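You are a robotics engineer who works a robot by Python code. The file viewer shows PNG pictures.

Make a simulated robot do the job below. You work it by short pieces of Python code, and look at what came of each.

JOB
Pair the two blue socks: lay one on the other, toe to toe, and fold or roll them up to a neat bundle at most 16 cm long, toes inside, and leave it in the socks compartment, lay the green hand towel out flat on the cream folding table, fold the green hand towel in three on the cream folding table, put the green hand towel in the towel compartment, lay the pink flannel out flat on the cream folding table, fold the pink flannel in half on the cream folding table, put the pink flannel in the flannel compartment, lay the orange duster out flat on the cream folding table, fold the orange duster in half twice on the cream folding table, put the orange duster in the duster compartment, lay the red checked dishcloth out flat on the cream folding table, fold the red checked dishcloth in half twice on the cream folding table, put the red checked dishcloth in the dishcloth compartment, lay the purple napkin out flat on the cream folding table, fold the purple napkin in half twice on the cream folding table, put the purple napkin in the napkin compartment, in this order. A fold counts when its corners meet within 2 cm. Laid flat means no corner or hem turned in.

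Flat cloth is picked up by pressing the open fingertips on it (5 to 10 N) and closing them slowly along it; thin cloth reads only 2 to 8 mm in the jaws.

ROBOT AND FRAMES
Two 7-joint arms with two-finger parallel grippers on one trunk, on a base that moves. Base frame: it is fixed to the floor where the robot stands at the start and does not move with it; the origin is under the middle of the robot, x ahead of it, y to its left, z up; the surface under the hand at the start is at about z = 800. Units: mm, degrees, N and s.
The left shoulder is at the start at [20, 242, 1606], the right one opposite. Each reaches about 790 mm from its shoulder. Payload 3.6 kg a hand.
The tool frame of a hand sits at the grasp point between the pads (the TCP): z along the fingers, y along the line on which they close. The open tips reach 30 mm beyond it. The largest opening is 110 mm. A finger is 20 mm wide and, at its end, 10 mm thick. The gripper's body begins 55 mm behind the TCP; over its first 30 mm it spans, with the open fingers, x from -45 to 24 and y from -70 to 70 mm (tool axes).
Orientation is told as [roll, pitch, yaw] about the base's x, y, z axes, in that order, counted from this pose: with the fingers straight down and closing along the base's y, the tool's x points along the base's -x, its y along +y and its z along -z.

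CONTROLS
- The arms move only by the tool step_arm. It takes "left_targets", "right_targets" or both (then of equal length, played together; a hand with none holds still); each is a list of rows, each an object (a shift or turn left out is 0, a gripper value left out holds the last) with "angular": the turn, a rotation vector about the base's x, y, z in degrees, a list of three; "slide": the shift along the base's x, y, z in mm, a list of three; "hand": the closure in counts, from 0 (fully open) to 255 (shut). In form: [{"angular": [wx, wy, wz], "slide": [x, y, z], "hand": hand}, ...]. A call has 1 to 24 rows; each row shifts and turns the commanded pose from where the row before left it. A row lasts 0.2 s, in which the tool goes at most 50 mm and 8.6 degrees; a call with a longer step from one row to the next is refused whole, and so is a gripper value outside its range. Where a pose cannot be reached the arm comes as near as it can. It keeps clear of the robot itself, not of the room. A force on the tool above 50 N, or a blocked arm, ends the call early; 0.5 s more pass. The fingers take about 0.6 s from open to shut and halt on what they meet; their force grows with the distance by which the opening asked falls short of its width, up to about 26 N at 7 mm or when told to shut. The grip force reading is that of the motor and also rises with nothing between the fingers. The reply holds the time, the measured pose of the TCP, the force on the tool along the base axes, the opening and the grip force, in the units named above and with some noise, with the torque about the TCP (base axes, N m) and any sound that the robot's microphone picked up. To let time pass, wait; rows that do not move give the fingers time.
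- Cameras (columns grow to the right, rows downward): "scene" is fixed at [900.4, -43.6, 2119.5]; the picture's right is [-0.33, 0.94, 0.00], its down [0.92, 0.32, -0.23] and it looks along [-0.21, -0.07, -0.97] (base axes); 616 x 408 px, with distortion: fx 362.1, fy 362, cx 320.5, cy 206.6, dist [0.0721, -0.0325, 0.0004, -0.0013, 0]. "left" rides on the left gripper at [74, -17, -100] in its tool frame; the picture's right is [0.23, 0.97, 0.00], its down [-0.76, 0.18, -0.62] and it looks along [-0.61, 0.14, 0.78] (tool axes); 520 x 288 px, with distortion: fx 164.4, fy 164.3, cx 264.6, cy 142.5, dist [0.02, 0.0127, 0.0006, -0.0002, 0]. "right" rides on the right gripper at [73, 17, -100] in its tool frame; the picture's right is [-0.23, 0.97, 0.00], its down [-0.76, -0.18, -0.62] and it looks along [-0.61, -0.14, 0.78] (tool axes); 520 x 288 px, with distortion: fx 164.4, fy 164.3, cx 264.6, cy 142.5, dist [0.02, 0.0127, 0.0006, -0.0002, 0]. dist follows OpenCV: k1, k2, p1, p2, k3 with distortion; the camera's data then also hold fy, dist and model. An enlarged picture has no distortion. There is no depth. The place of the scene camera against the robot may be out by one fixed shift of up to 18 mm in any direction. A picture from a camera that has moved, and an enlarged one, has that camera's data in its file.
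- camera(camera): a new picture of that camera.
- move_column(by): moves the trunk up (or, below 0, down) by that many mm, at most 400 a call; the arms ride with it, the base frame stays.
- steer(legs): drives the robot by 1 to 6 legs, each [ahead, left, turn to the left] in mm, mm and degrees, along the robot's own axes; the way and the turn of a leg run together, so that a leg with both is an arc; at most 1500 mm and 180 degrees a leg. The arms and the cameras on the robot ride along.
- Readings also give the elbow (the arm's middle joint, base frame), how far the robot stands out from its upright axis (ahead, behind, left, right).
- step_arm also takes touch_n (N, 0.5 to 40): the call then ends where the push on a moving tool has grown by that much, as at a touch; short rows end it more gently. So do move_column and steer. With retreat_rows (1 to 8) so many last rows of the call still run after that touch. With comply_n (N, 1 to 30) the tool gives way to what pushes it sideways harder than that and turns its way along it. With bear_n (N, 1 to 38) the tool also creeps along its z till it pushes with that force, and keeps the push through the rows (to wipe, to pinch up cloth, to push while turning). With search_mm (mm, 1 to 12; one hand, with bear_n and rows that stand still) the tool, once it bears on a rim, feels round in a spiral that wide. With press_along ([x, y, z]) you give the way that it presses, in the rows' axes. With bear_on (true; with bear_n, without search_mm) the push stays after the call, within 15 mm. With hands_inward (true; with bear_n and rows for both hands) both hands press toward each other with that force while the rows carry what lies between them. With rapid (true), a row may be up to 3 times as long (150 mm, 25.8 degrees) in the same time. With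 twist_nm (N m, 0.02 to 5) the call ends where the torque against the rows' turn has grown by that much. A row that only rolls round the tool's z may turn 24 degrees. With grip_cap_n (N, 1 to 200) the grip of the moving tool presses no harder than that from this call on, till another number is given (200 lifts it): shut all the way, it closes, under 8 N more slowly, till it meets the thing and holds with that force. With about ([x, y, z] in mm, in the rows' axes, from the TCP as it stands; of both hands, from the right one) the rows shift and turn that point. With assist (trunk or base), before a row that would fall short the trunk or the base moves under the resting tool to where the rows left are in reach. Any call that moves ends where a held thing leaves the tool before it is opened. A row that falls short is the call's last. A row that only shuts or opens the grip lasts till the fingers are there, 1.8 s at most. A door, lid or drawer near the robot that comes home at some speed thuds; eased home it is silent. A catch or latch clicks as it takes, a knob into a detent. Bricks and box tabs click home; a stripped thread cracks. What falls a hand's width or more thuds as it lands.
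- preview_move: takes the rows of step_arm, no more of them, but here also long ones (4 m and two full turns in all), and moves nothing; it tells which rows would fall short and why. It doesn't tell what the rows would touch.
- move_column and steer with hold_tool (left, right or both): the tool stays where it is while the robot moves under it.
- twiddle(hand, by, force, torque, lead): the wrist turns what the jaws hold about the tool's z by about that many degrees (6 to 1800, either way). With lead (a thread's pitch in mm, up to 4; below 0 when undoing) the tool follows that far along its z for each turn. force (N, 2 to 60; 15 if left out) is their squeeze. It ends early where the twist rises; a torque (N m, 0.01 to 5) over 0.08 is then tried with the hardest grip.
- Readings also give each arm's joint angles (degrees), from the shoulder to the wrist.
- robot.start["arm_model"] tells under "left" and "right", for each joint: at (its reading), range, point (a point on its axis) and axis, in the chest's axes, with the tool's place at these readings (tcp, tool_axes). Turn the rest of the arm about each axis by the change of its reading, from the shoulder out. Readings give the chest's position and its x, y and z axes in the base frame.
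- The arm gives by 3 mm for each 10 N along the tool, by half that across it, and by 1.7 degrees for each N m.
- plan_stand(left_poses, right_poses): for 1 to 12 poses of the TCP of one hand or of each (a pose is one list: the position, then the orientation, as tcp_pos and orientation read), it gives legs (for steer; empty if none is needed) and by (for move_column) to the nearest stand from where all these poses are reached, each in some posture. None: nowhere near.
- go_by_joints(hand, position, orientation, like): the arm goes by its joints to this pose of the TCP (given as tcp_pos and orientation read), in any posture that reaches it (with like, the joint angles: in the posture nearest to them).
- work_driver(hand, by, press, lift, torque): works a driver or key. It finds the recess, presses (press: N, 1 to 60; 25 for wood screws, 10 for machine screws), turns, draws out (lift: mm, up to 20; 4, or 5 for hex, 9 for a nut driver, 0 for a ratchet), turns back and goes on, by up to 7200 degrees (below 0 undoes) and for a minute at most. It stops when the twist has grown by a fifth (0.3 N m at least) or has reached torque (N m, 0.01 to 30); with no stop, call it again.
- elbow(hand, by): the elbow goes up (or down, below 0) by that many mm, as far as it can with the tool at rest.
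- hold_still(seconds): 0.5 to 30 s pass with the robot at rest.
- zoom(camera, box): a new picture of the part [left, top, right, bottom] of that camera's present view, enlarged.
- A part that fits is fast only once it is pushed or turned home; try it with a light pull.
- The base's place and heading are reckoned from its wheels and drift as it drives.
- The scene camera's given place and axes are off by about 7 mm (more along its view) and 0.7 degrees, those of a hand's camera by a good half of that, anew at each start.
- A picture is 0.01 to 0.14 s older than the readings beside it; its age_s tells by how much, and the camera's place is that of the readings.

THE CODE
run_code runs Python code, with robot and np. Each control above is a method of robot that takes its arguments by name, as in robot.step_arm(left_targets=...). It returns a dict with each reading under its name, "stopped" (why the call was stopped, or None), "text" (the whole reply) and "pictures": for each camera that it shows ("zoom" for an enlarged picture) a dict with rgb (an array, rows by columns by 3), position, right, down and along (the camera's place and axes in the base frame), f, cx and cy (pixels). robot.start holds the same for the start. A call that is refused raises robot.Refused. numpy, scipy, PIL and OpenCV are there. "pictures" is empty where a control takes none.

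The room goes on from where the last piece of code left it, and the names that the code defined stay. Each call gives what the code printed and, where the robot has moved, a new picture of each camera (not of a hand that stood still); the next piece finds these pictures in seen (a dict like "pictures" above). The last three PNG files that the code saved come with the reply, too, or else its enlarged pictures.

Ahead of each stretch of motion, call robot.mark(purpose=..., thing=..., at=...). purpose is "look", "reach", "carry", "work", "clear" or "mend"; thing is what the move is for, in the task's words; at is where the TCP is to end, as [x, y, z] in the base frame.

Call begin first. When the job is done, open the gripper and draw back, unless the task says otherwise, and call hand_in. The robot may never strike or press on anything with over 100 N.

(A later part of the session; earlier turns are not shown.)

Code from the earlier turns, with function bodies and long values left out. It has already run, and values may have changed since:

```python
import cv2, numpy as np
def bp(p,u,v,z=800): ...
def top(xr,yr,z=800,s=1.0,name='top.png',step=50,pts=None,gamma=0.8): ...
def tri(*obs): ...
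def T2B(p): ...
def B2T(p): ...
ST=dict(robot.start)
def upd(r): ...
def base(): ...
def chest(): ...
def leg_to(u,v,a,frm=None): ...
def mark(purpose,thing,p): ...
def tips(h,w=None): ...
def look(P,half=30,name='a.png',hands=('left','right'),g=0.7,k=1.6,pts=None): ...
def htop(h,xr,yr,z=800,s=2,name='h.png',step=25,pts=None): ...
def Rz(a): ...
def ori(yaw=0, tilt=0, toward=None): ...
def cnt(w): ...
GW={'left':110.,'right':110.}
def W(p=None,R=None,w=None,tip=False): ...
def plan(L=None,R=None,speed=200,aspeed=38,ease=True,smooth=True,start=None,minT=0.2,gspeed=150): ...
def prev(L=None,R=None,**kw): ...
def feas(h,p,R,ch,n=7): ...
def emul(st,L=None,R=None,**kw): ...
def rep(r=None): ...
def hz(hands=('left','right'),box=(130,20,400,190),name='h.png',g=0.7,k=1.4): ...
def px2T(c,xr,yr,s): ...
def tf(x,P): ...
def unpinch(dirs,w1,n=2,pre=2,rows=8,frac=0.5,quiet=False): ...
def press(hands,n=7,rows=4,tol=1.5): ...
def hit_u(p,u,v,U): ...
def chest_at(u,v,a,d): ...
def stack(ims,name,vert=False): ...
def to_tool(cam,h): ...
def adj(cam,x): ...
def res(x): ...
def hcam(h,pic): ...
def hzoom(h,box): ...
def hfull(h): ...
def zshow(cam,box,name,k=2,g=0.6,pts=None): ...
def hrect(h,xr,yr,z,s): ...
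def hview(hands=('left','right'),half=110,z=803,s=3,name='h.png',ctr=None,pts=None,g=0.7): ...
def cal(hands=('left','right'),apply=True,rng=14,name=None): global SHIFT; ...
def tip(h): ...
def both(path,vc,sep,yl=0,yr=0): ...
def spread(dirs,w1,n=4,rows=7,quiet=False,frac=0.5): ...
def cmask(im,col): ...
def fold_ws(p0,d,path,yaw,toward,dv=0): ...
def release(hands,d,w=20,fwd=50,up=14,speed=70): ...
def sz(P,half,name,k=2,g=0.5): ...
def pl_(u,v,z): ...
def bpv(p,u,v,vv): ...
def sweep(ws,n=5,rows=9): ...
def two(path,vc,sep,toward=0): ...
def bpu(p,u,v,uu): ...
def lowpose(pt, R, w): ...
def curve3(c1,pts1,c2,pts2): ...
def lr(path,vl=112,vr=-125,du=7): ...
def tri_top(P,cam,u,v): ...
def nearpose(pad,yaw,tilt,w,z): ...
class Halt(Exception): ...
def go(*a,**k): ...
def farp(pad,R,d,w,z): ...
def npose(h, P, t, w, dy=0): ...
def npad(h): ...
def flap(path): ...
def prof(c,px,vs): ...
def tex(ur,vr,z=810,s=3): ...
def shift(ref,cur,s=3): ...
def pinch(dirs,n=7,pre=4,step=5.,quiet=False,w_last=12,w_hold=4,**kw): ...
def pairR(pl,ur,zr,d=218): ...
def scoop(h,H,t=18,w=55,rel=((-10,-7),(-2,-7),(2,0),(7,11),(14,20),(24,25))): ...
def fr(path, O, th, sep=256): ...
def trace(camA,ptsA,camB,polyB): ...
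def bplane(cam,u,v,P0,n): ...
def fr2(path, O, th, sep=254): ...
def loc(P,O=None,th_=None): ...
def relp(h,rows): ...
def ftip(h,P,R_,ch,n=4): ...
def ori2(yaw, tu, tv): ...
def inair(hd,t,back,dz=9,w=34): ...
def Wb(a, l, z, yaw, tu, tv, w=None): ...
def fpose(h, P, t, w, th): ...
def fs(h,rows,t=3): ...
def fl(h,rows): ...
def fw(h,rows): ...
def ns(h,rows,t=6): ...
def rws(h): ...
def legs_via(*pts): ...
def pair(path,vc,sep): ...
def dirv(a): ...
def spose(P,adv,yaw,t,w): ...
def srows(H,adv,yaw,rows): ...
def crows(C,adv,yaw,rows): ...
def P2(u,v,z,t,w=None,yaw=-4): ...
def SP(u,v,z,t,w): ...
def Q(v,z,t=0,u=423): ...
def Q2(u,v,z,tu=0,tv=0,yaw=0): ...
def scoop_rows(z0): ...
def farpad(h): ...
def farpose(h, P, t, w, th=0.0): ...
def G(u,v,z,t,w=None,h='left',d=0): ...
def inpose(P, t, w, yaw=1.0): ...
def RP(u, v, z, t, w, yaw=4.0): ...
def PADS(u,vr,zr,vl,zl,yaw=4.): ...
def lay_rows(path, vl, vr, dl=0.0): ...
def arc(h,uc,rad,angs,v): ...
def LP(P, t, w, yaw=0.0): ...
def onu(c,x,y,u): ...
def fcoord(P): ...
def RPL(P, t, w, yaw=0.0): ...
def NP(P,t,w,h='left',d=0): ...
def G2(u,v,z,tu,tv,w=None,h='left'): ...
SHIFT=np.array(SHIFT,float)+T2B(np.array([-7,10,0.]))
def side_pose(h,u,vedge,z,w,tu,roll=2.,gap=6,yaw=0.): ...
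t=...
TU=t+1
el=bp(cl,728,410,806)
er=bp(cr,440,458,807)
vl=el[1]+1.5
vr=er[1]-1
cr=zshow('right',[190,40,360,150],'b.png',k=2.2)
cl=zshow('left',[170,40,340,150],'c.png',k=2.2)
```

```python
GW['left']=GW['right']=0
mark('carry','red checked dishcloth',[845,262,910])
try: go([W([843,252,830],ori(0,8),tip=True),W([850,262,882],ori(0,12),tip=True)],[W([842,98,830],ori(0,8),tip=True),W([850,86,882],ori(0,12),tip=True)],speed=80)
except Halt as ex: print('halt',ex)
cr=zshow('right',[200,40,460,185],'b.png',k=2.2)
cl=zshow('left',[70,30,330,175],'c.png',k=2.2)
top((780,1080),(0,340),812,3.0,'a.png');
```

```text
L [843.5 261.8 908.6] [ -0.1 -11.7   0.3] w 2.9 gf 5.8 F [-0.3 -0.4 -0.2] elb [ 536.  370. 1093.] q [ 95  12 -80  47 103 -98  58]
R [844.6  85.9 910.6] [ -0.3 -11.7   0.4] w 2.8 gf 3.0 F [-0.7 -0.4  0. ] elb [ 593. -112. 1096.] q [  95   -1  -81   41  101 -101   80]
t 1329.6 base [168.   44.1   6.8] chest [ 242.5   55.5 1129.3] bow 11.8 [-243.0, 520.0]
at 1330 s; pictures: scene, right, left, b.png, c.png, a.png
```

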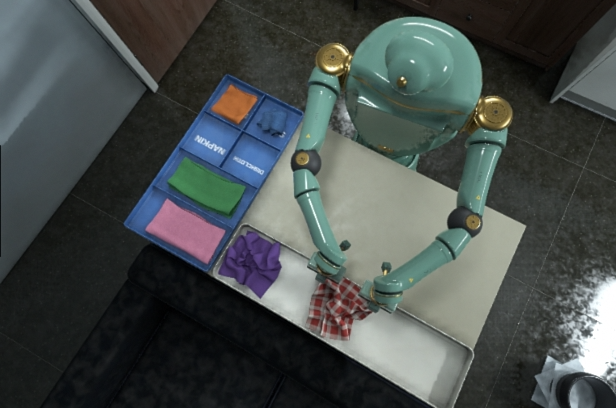

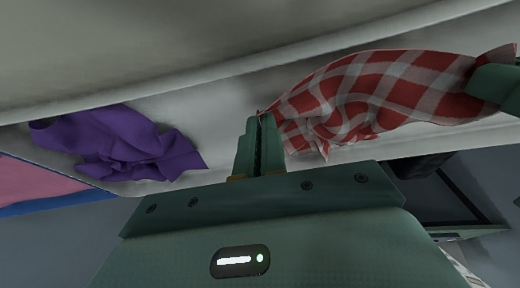

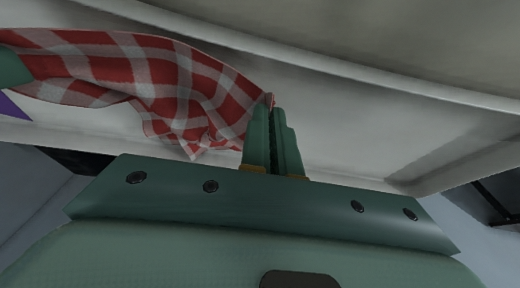

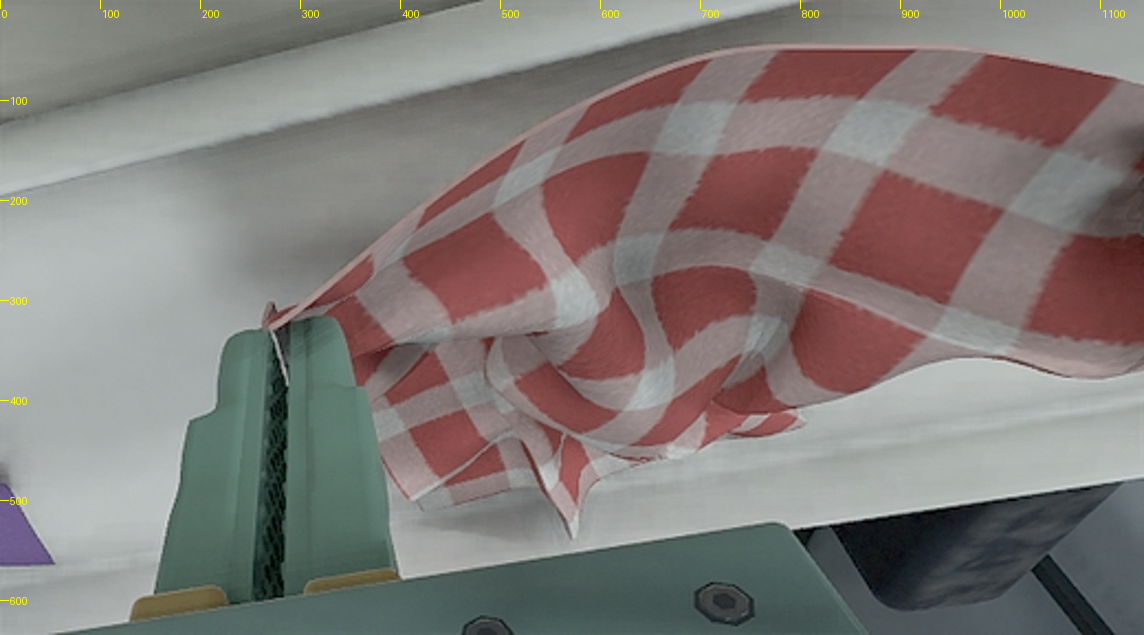

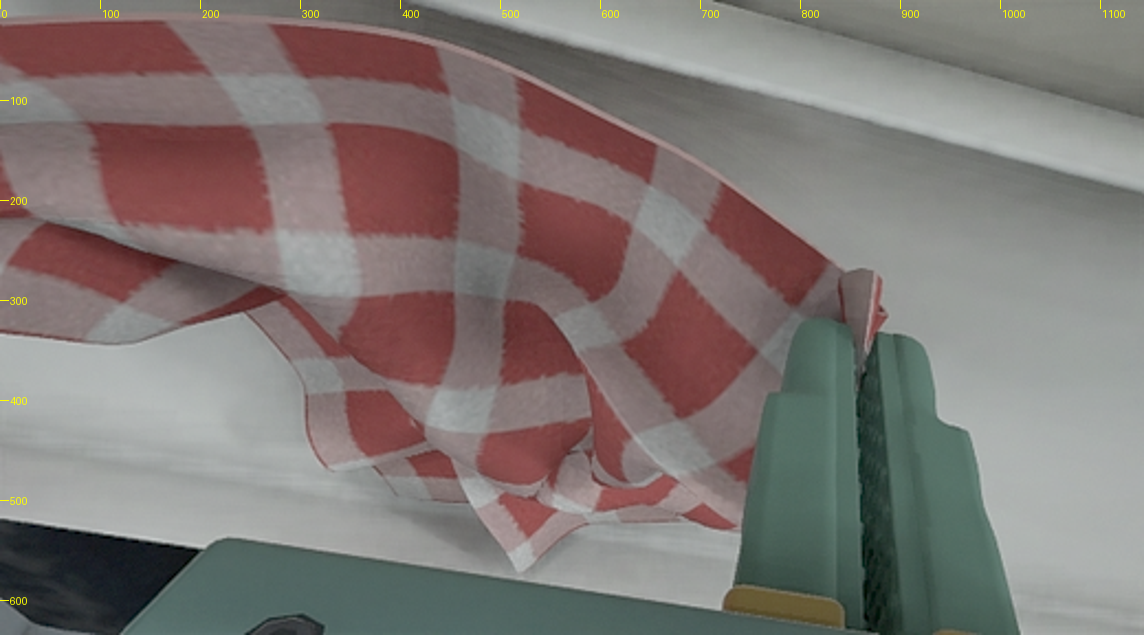

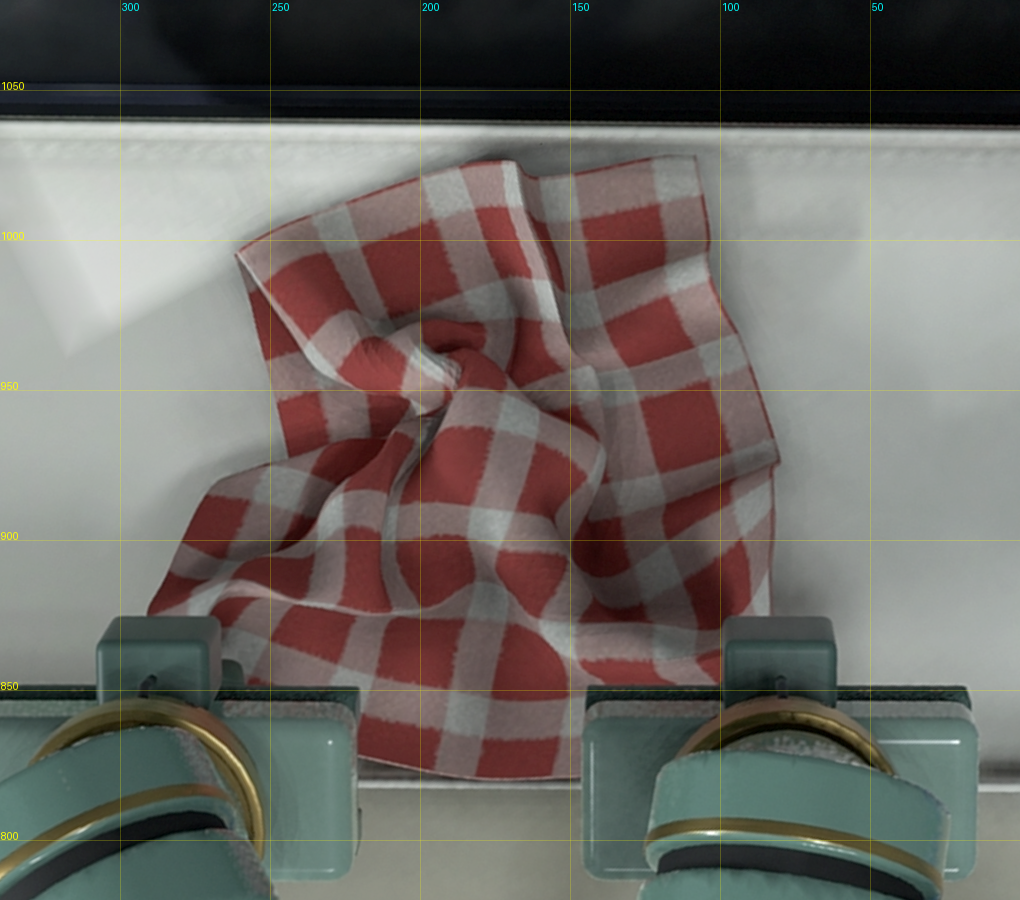

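```python
L,R=pair([(868,940,16),(872,1020,20),(862,1115,23)],174,188)
print(prev(L,R)[1][:300])
mark('carry','red checked dishcloth',[850,268,1142])
try: go(L,R,speed=140)
except Halt as ex: print('halt',ex)
cr=zshow('right',[200,0,520,200],'b.png',k=2)
cl=zshow('left',[0,0,320,200],'c.png',k=2)
cs=sz([870,174,1000],50,'a.png',g=0.7)
```

```text
every row is in reach
L [ 852.5  269.2 1142.3] [  0.  -22.8  -0. ] w 2.9 gf 6.3 F [ 1.5 -0.1 -0.6] elb [ 526.  363. 1207.] q [ 116   11  -74   44  113 -113   62]
R [ 851.3   82.3 1140.8] [  0.5 -23.1  -0.3] w 2.8 gf 3.7 F [-0.9  0.1 -0.7] elb [ 586. -111. 1218.] q [ 117   -2  -75   40  111 -117   86]
t 1332.2 base [168.   44.1   6.8] chest [ 242.4   55.7 1129.4] bow 11.8 [-243.0, 520.0]
at 1334 s; pictures: scene, right, left, b.png, c.png, a.png
```

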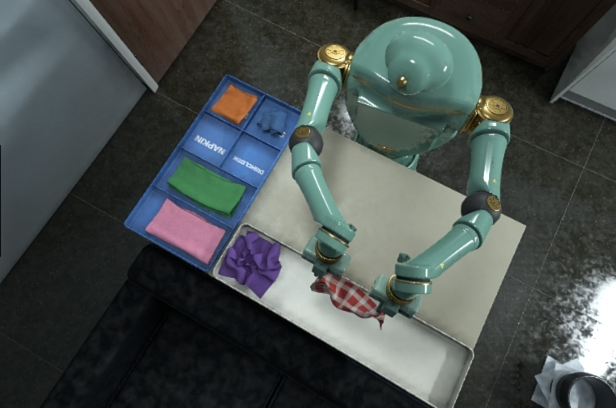

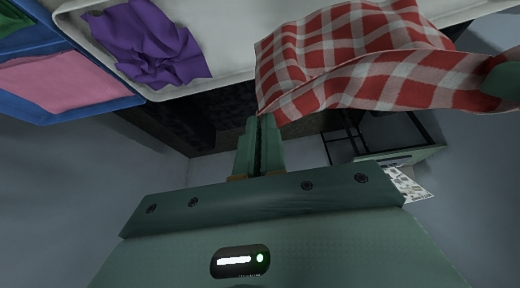

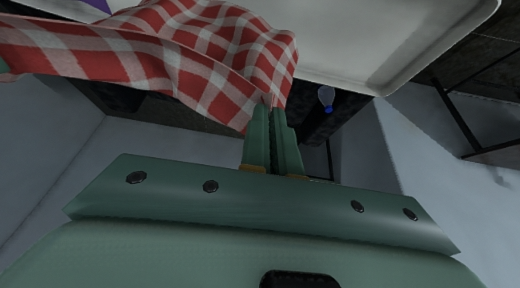

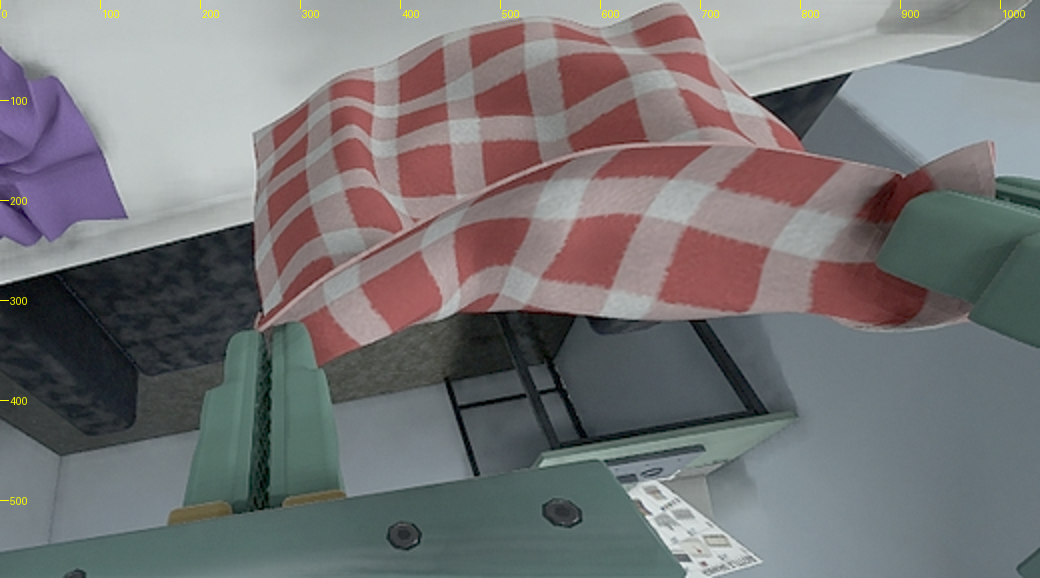

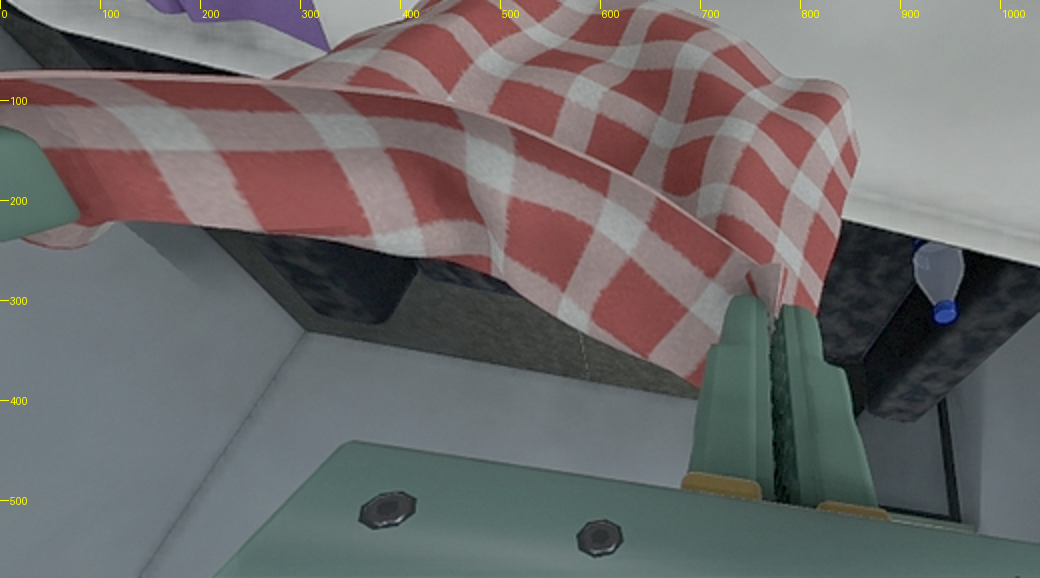

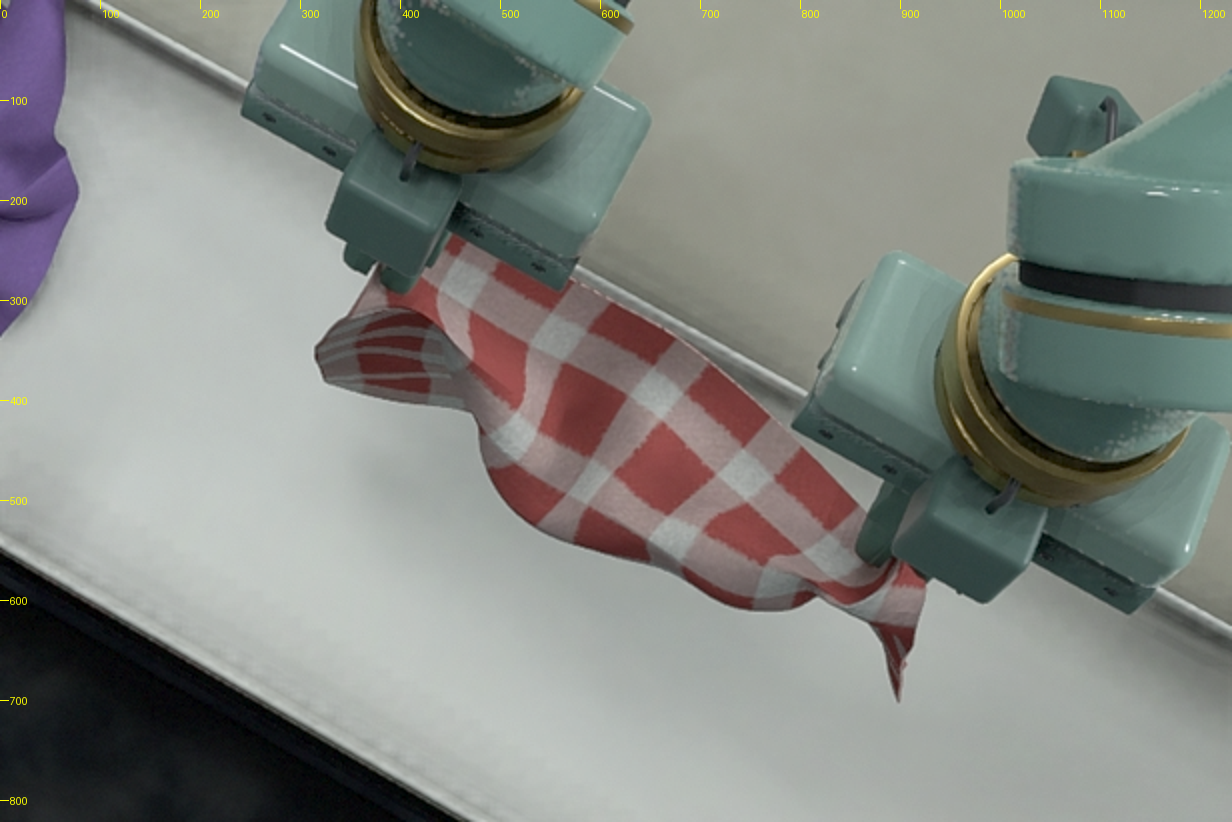

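```python
print('BR',tri((cr,253,132),(cs,325,380)))
mark('carry','red checked dishcloth',[680,610,1142])
r=upd(robot.steer(legs=legs_via((95,125,4),(-24,476,0))));rep(r)
print(tip('left'),tip('right'))
cr=zshow('right',[0,0,520,288],'b.png',k=2)
cl=zshow('left',[0,0,520,288],'c.png',k=2)
cs=sz([690,520,1000],50,'a.png',g=0.7)
```

```text
BR (array([910.5,  72.5, 912.8]), array([0.2, 0.2]))
L [ 688.3  609.6 1142.8] [  0.1 -22.8  -7.3] w 2.9 gf 6.0 F [-0.2 -0.8 -0.2] elb [ 376.  745. 1208.] q [ 116   11  -74   43  113 -113   62]
R [ 662.8  424.3 1140.2] [  0.5 -22.9  -7.4] w 2.8 gf 3.1 F [ 0.2  0.4 -0.2] elb [ 370.  270. 1216.] q [ 117   -2  -75   40  111 -117   86]
t 1337.9 base [-19.  474.7  -0.3] chest [  56.5  473.2 1129.7] bow 11.8 [-243.0, 520.0]
[ 699.9  608.2 1115.1] [ 674.5  423.  1112.6]
at 1340 s; pictures: scene, right, left, b.png, c.png, a.png
```

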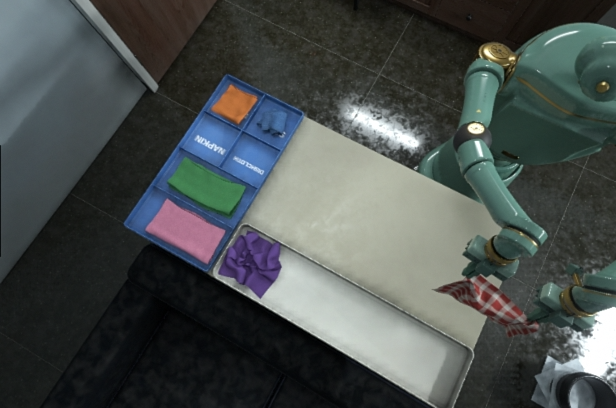

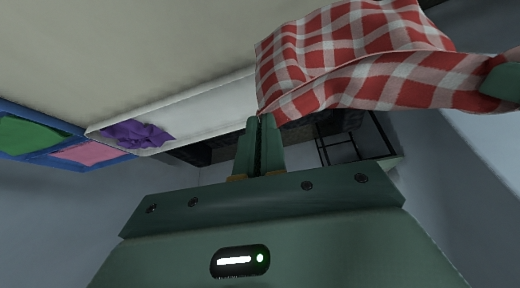

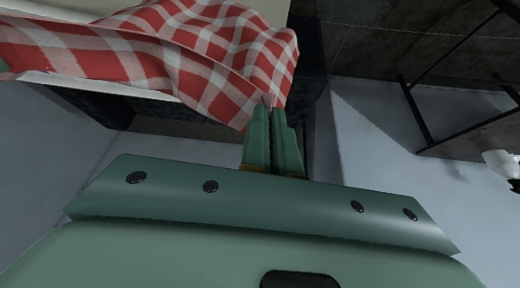

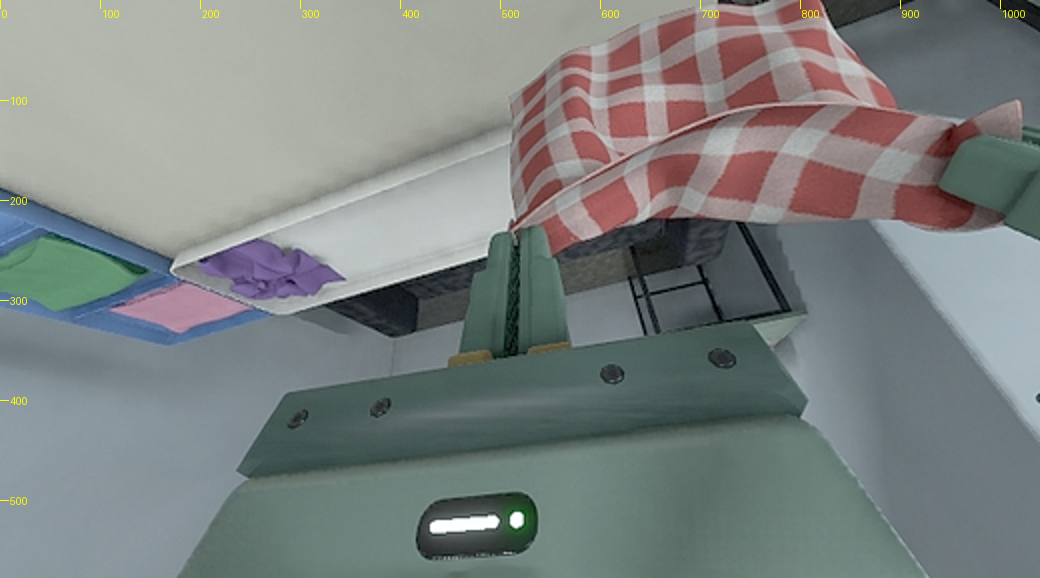

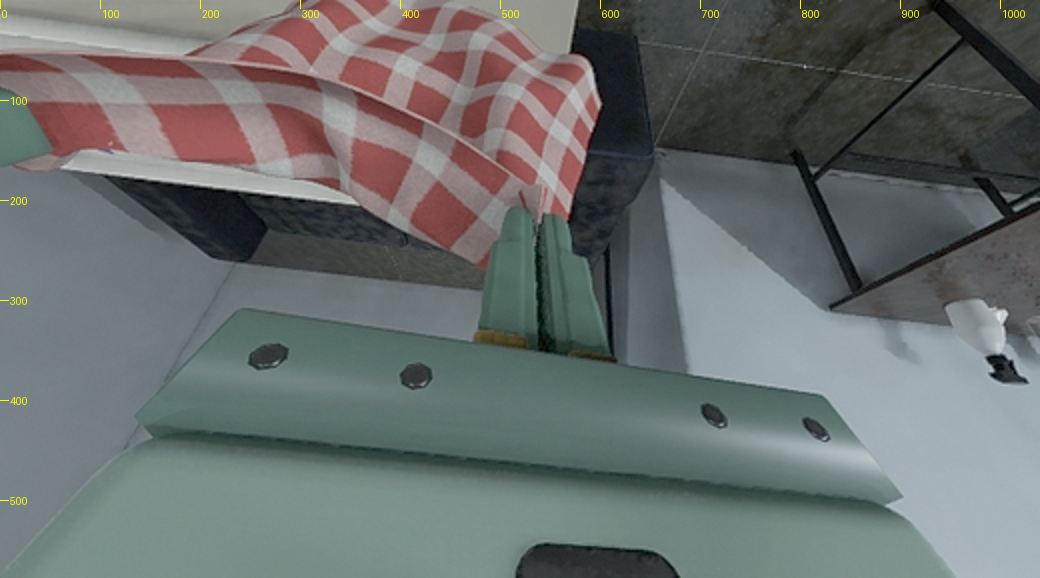

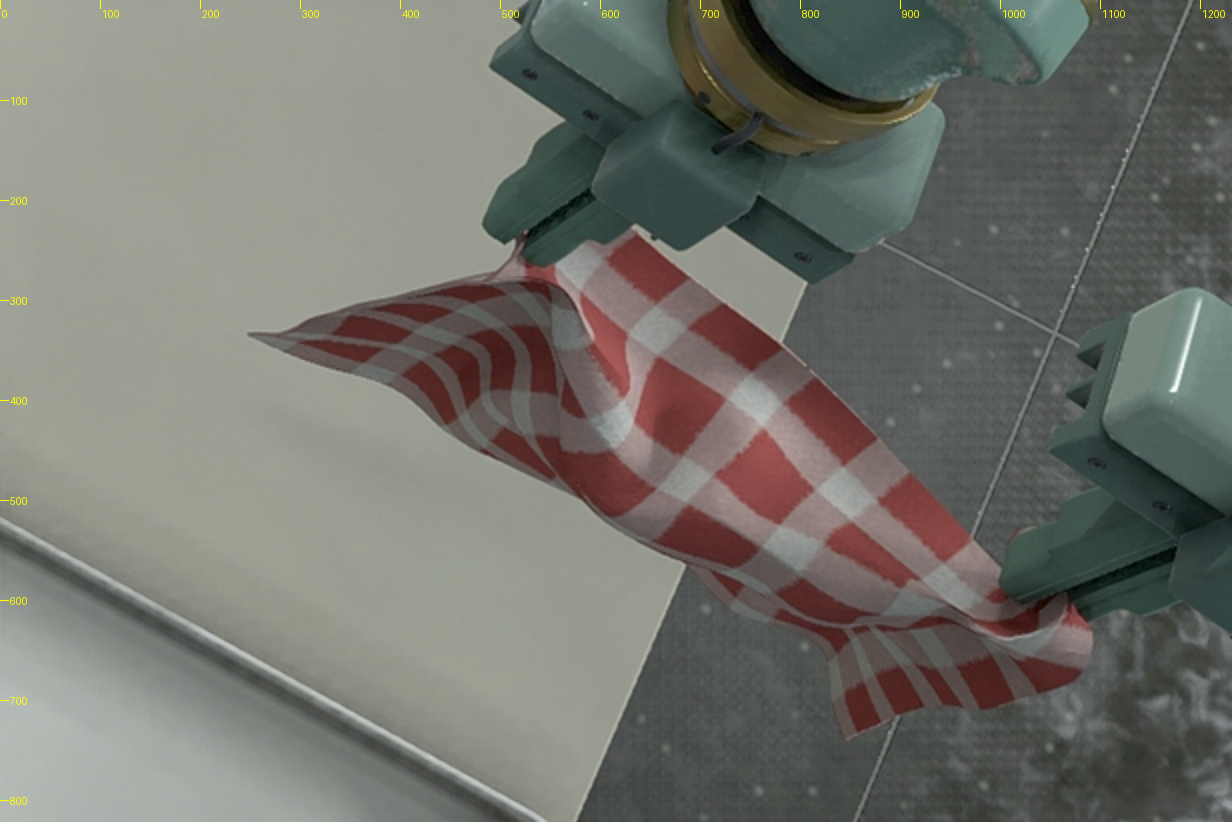

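```python
print('edge hand',bp(cl,578,5,801).round(1),bp(cl,575,28,801).round(1),'scene',bp(cs,640,675,801).round(1))
print('BR',tri((cr,509,96),(cs,248,334)))
print('finger R',[bp(cs,525,255,z).round(1) for z in (1116,)],(tips('right')[:,:2]).round(1))
print('BL',[bp(cs,848,740,z).round(0) for z in (870,890,910)],[bp(cr,820,0,z).round(0) for z in (870,890,910)])
for px in ((570,48),(640,18),(715,5)): print([onu(cr,*px,u).round(0) for u in (690,710,730)])
```

```text
edge hand [738.2 635.  801. ] [757.6 636.3 801. ] scene [748.7 643.  801. ]
BR (array([718.2, 411.5, 920. ]), array([1.7, 1.7]))
finger R [array([ 680.8,  429.1, 1116. ])] [[[ 683.4  420.5 1116.4]
  [ 665.1  422.8 1108.7]]

 [[ 683.8  423.2 1116.5]
  [ 665.5  425.6 1108.7]]]
BL [array([740., 696., 870.]), array([743., 687., 890.]), array([745., 677., 910.])] [array([775., 686., 870.]), array([761., 672., 890.]), array([748., 659., 910.])]
[array([690., 470., 944.]), array([710., 471., 906.]), array([730., 473., 868.])]
[array([690., 518., 944.]), array([710., 527., 906.]), array([730., 536., 868.])]
[array([690., 558., 963.]), array([710., 573., 928.]), array([730., 587., 893.])]
at 1340 s; pictures: none, as the robot has not moved
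```

```python
SHIFT=SHIFT+T2B(np.array([2,-7,0.]))
path=[(690,1060,21),(688,1030,20),(665,1012,18),(625,998,16),(585,975,14)]
L,R=pair(path,470,197)
print(prev(L,R)[1][:300])
mark('work','red checked dishcloth',[578,568,1004])
try: go(L,R,speed=130)
except Halt as ex: print('halt',ex)
top((480,840),(280,720),802,2.2,'a.png')
cr=zshow('right',[180,0,520,190],'b.png',k=2)
cl=zshow('left',[20,0,360,190],'c.png',k=2)
```

```text
every row is in reach
L [ 576.4  570.  1004.9] [  0.  -14.2   0.2] w 2.9 gf 6.5 F [ 1.  -0.3 -0.4] elb [ 374.  812. 1150.] q [ 105   23  -83   86  116 -112   99]
R [ 576.5  372.1 1006.4] [ -0.1 -14.1   0.2] w 2.8 gf 2.7 F [ 0.3  0.8 -0.3] elb [ 375.  134. 1136.] q [ 103   23  -80   85  116 -115   98]
t 1342.5 base [-18.9 474.4  -0.3] chest [  56.1  473.7 1130.1] bow 11.8 [-243.0, 520.0]
at 1343 s; pictures: scene, right, left, a.png, b.png, c.png
```

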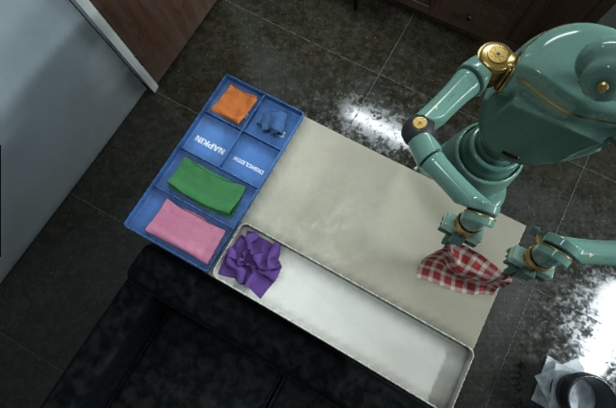

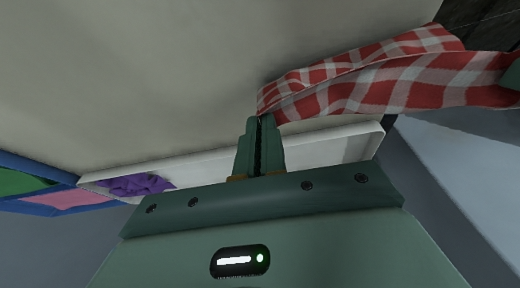

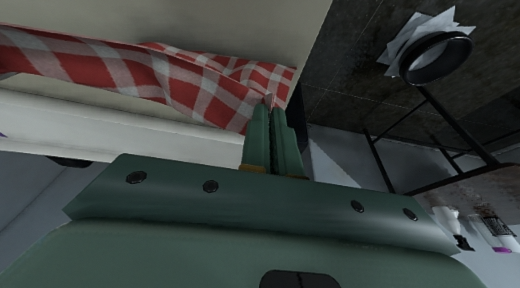

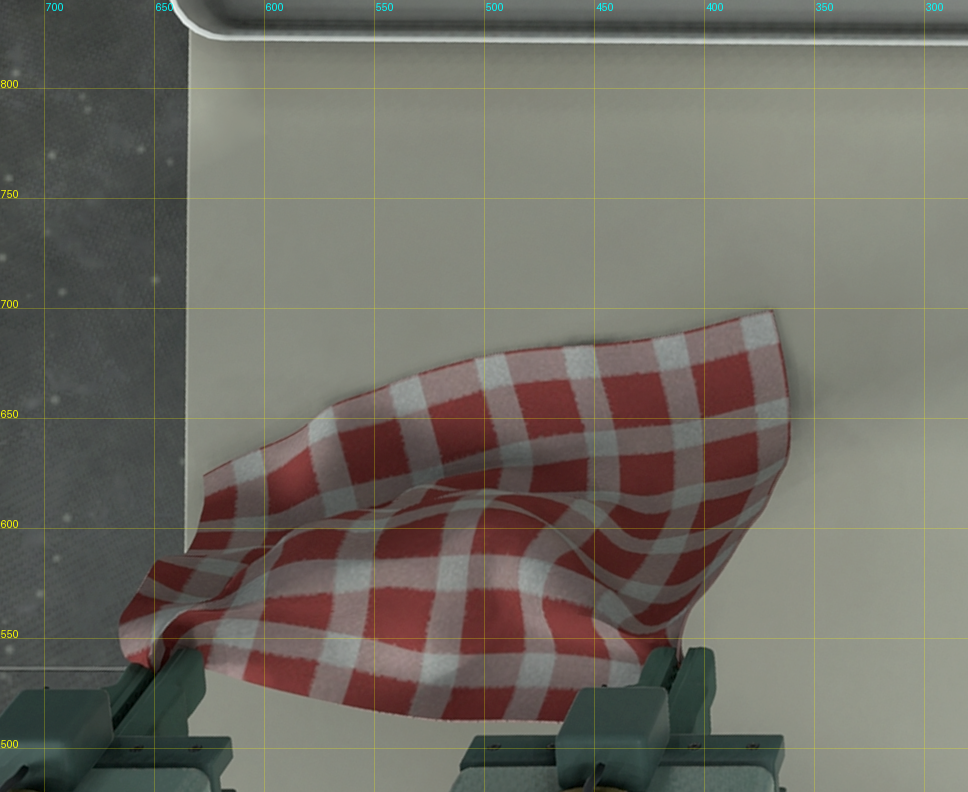

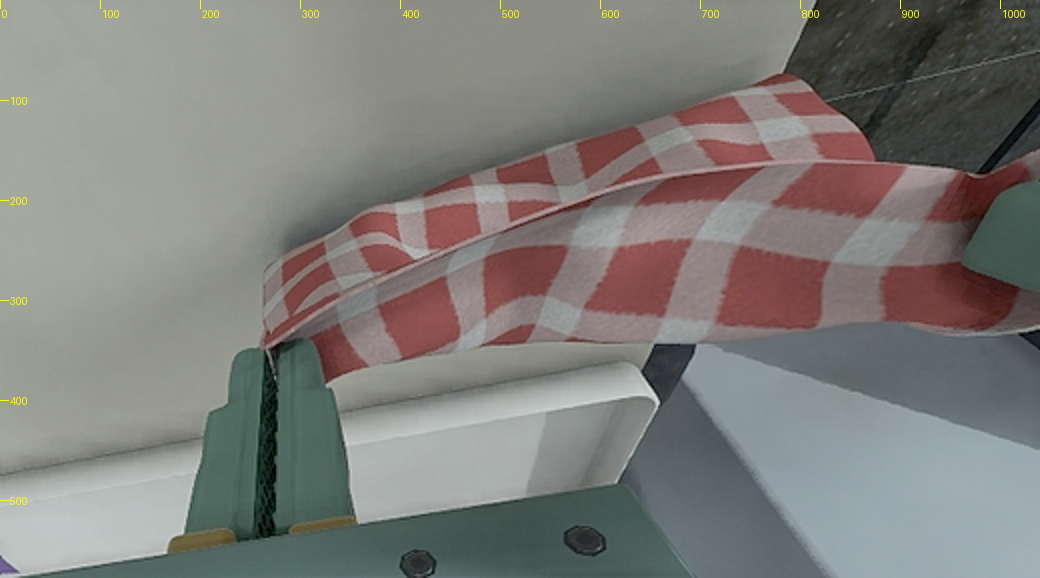

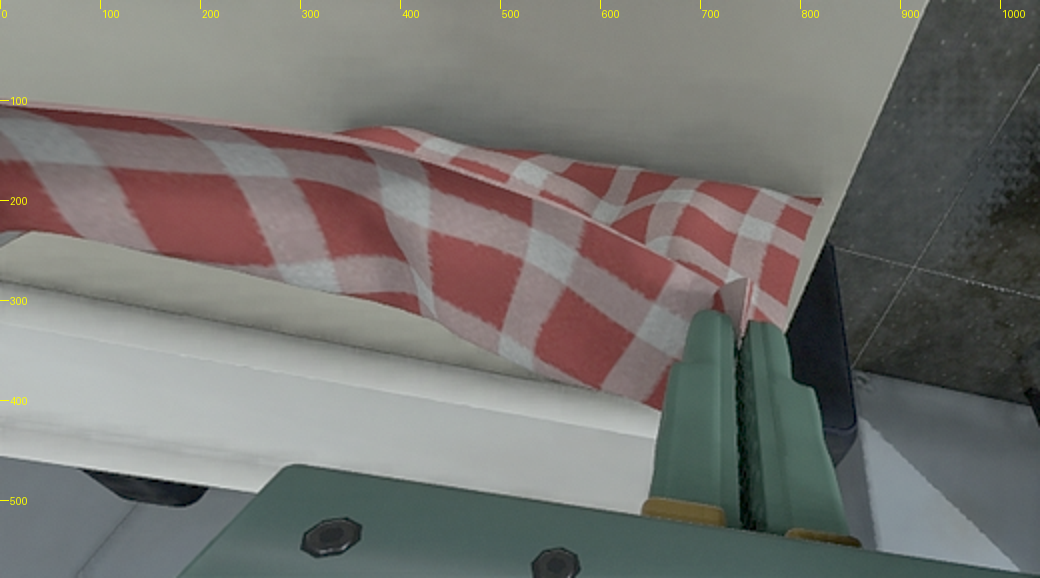

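```python
path=[(545,938,11),(495,892,8),(445,850,4),(408,826,1),(384,817,0)]
L,R=pair(path,472,198)
print(prev(L,R)[1][:300])
mark('work','red checked dishcloth',[384,571,847])
try: go(L,R,speed=120)
except Halt as ex: print('halt',ex)
top((320,720),(280,680),802,2.2,'a.png')
cr=zshow('right',[180,20,420,170],'b.png',k=2)
cl=zshow('left',[120,20,360,170],'c.png',k=2)
```

```text
every row is in reach
L [383.2 569.6 845.4] [0.2 0.2 0. ] w 2.9 gf 6.1 F [ 0.4 -0.1 -0.2] elb [ 352.  856. 1072.] q [  91   32  -96  120  108 -102  121]
R [383.5 374.4 843.9] [ 0.   0.2 -0.3] w 2.8 gf 3.2 F [ 0.1 -0.7  0.5] elb [ 345.   87. 1060.] q [  88   32  -93  120  108 -105  121]
t 1346.0 base [-18.9 474.4  -0.3] chest [  56.1  473.6 1130. ] bow 11.8 [-243.0, 520.0]
at 1346 s; pictures: scene, right, left, a.png, b.png, c.png
```

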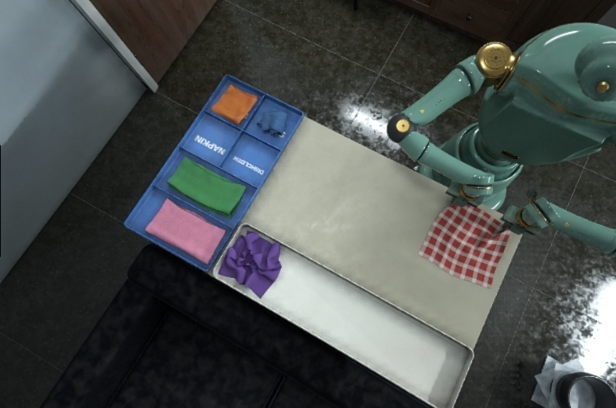

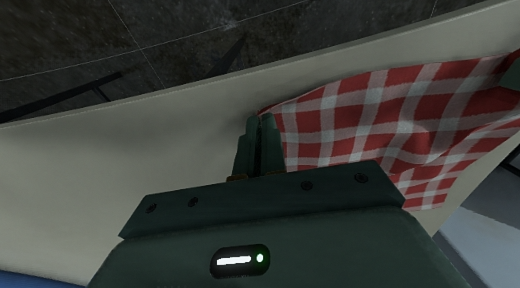

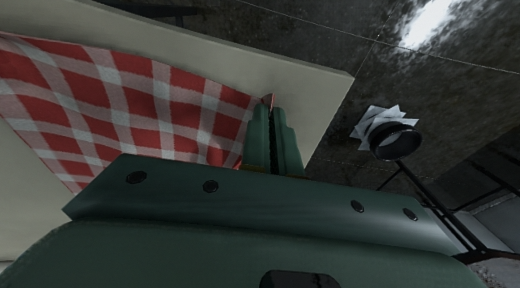

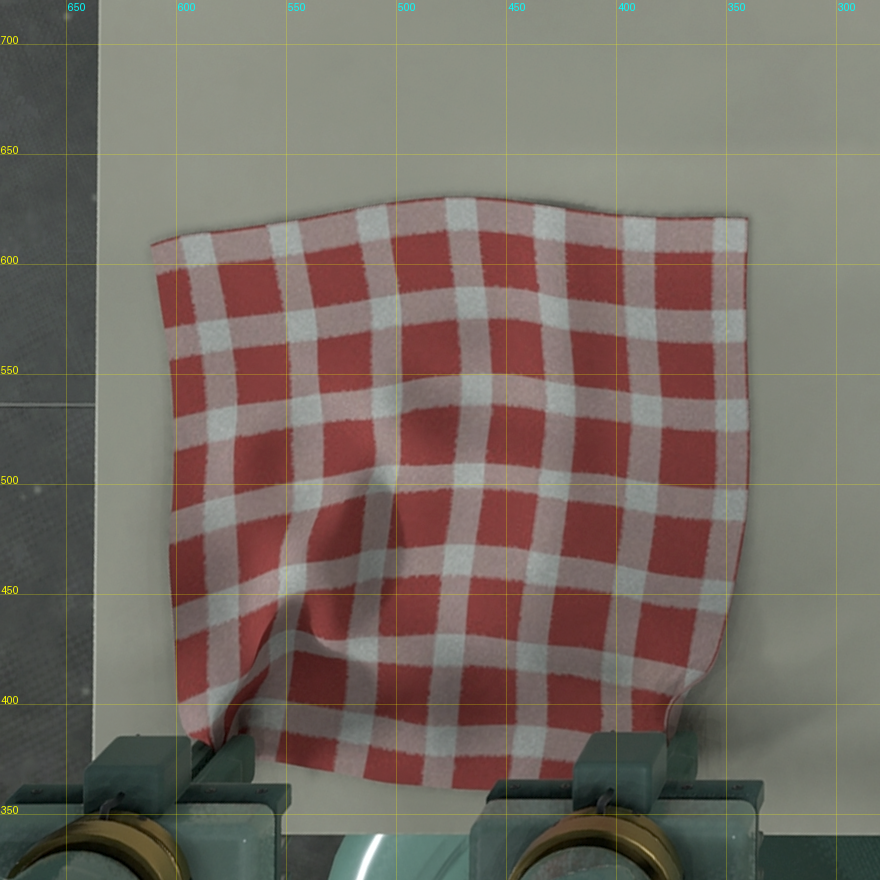

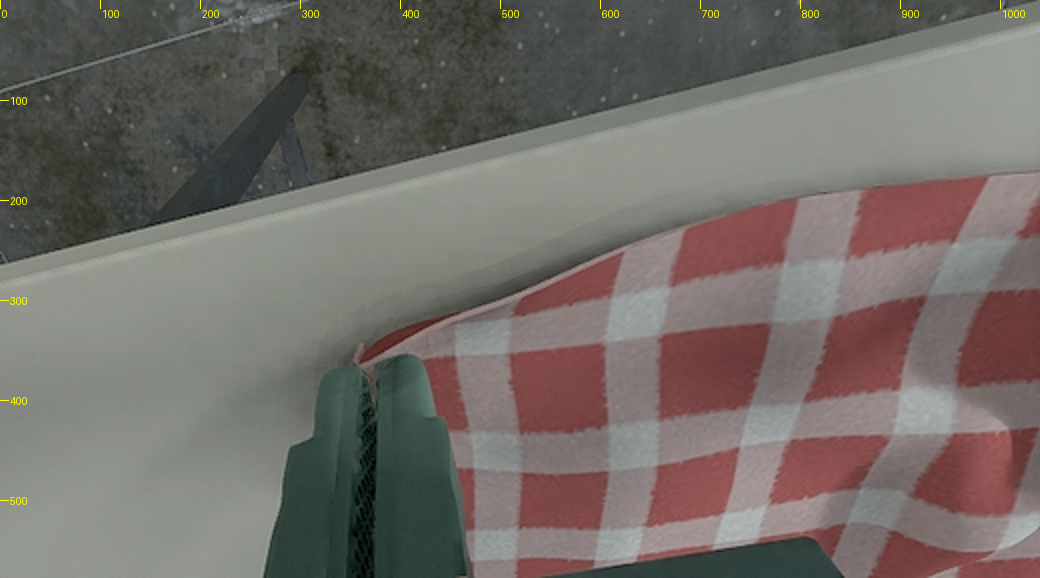

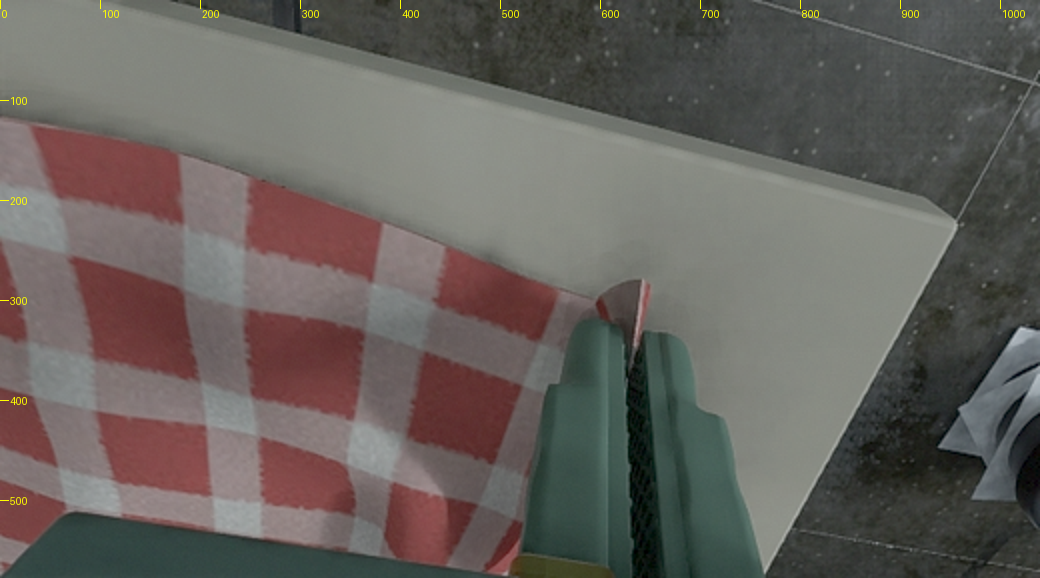

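```python
mark('work','red checked dishcloth',[381,592,832])
go([W([380,569,805],ori(0,0),tip=True)],[W([382,374,805],ori(0,0),tip=True)],speed=40,quiet=True)
press(['left','right'],n=3,rows=2)
print(tip('left'),tip('right'))
spread({'left':[0,1,0],'right':[0,-1,0]},44,n=3,rows=7,frac=0.52)
top((320,720),(280,680),802,2.2,'a.png')
cr=zshow('right',[180,50,360,165],'b.png',k=2.2)
cl=zshow('left',[170,50,350,165],'c.png',k=2.2)
```

```text
[380.7 569.7 804. ] [382.  373.9 803.2]
L [382.2 591.5 832.2] [-0.4  0.   0. ] w 44.5 gf 0.5 F [-0.5 -0.9  3.5] elb [ 335.  876. 1067.] q [  89   36  -96  121  104 -100  118]
R [382.1 352.8 831.5] [ 0.4 -0.4  0.3] w 44.2 gf 0.8 F [-0.3  0.7  2.7] elb [ 327.   66. 1046.] q [  84   37  -92  121  104 -104  117]
t 1350.6 base [-18.9 474.4  -0.3] chest [  54.2  474.9 1129.4] bow 11.7 [-243.0, 520.0]
at 1351 s; pictures: scene, right, left, a.png, b.png, c.png
```

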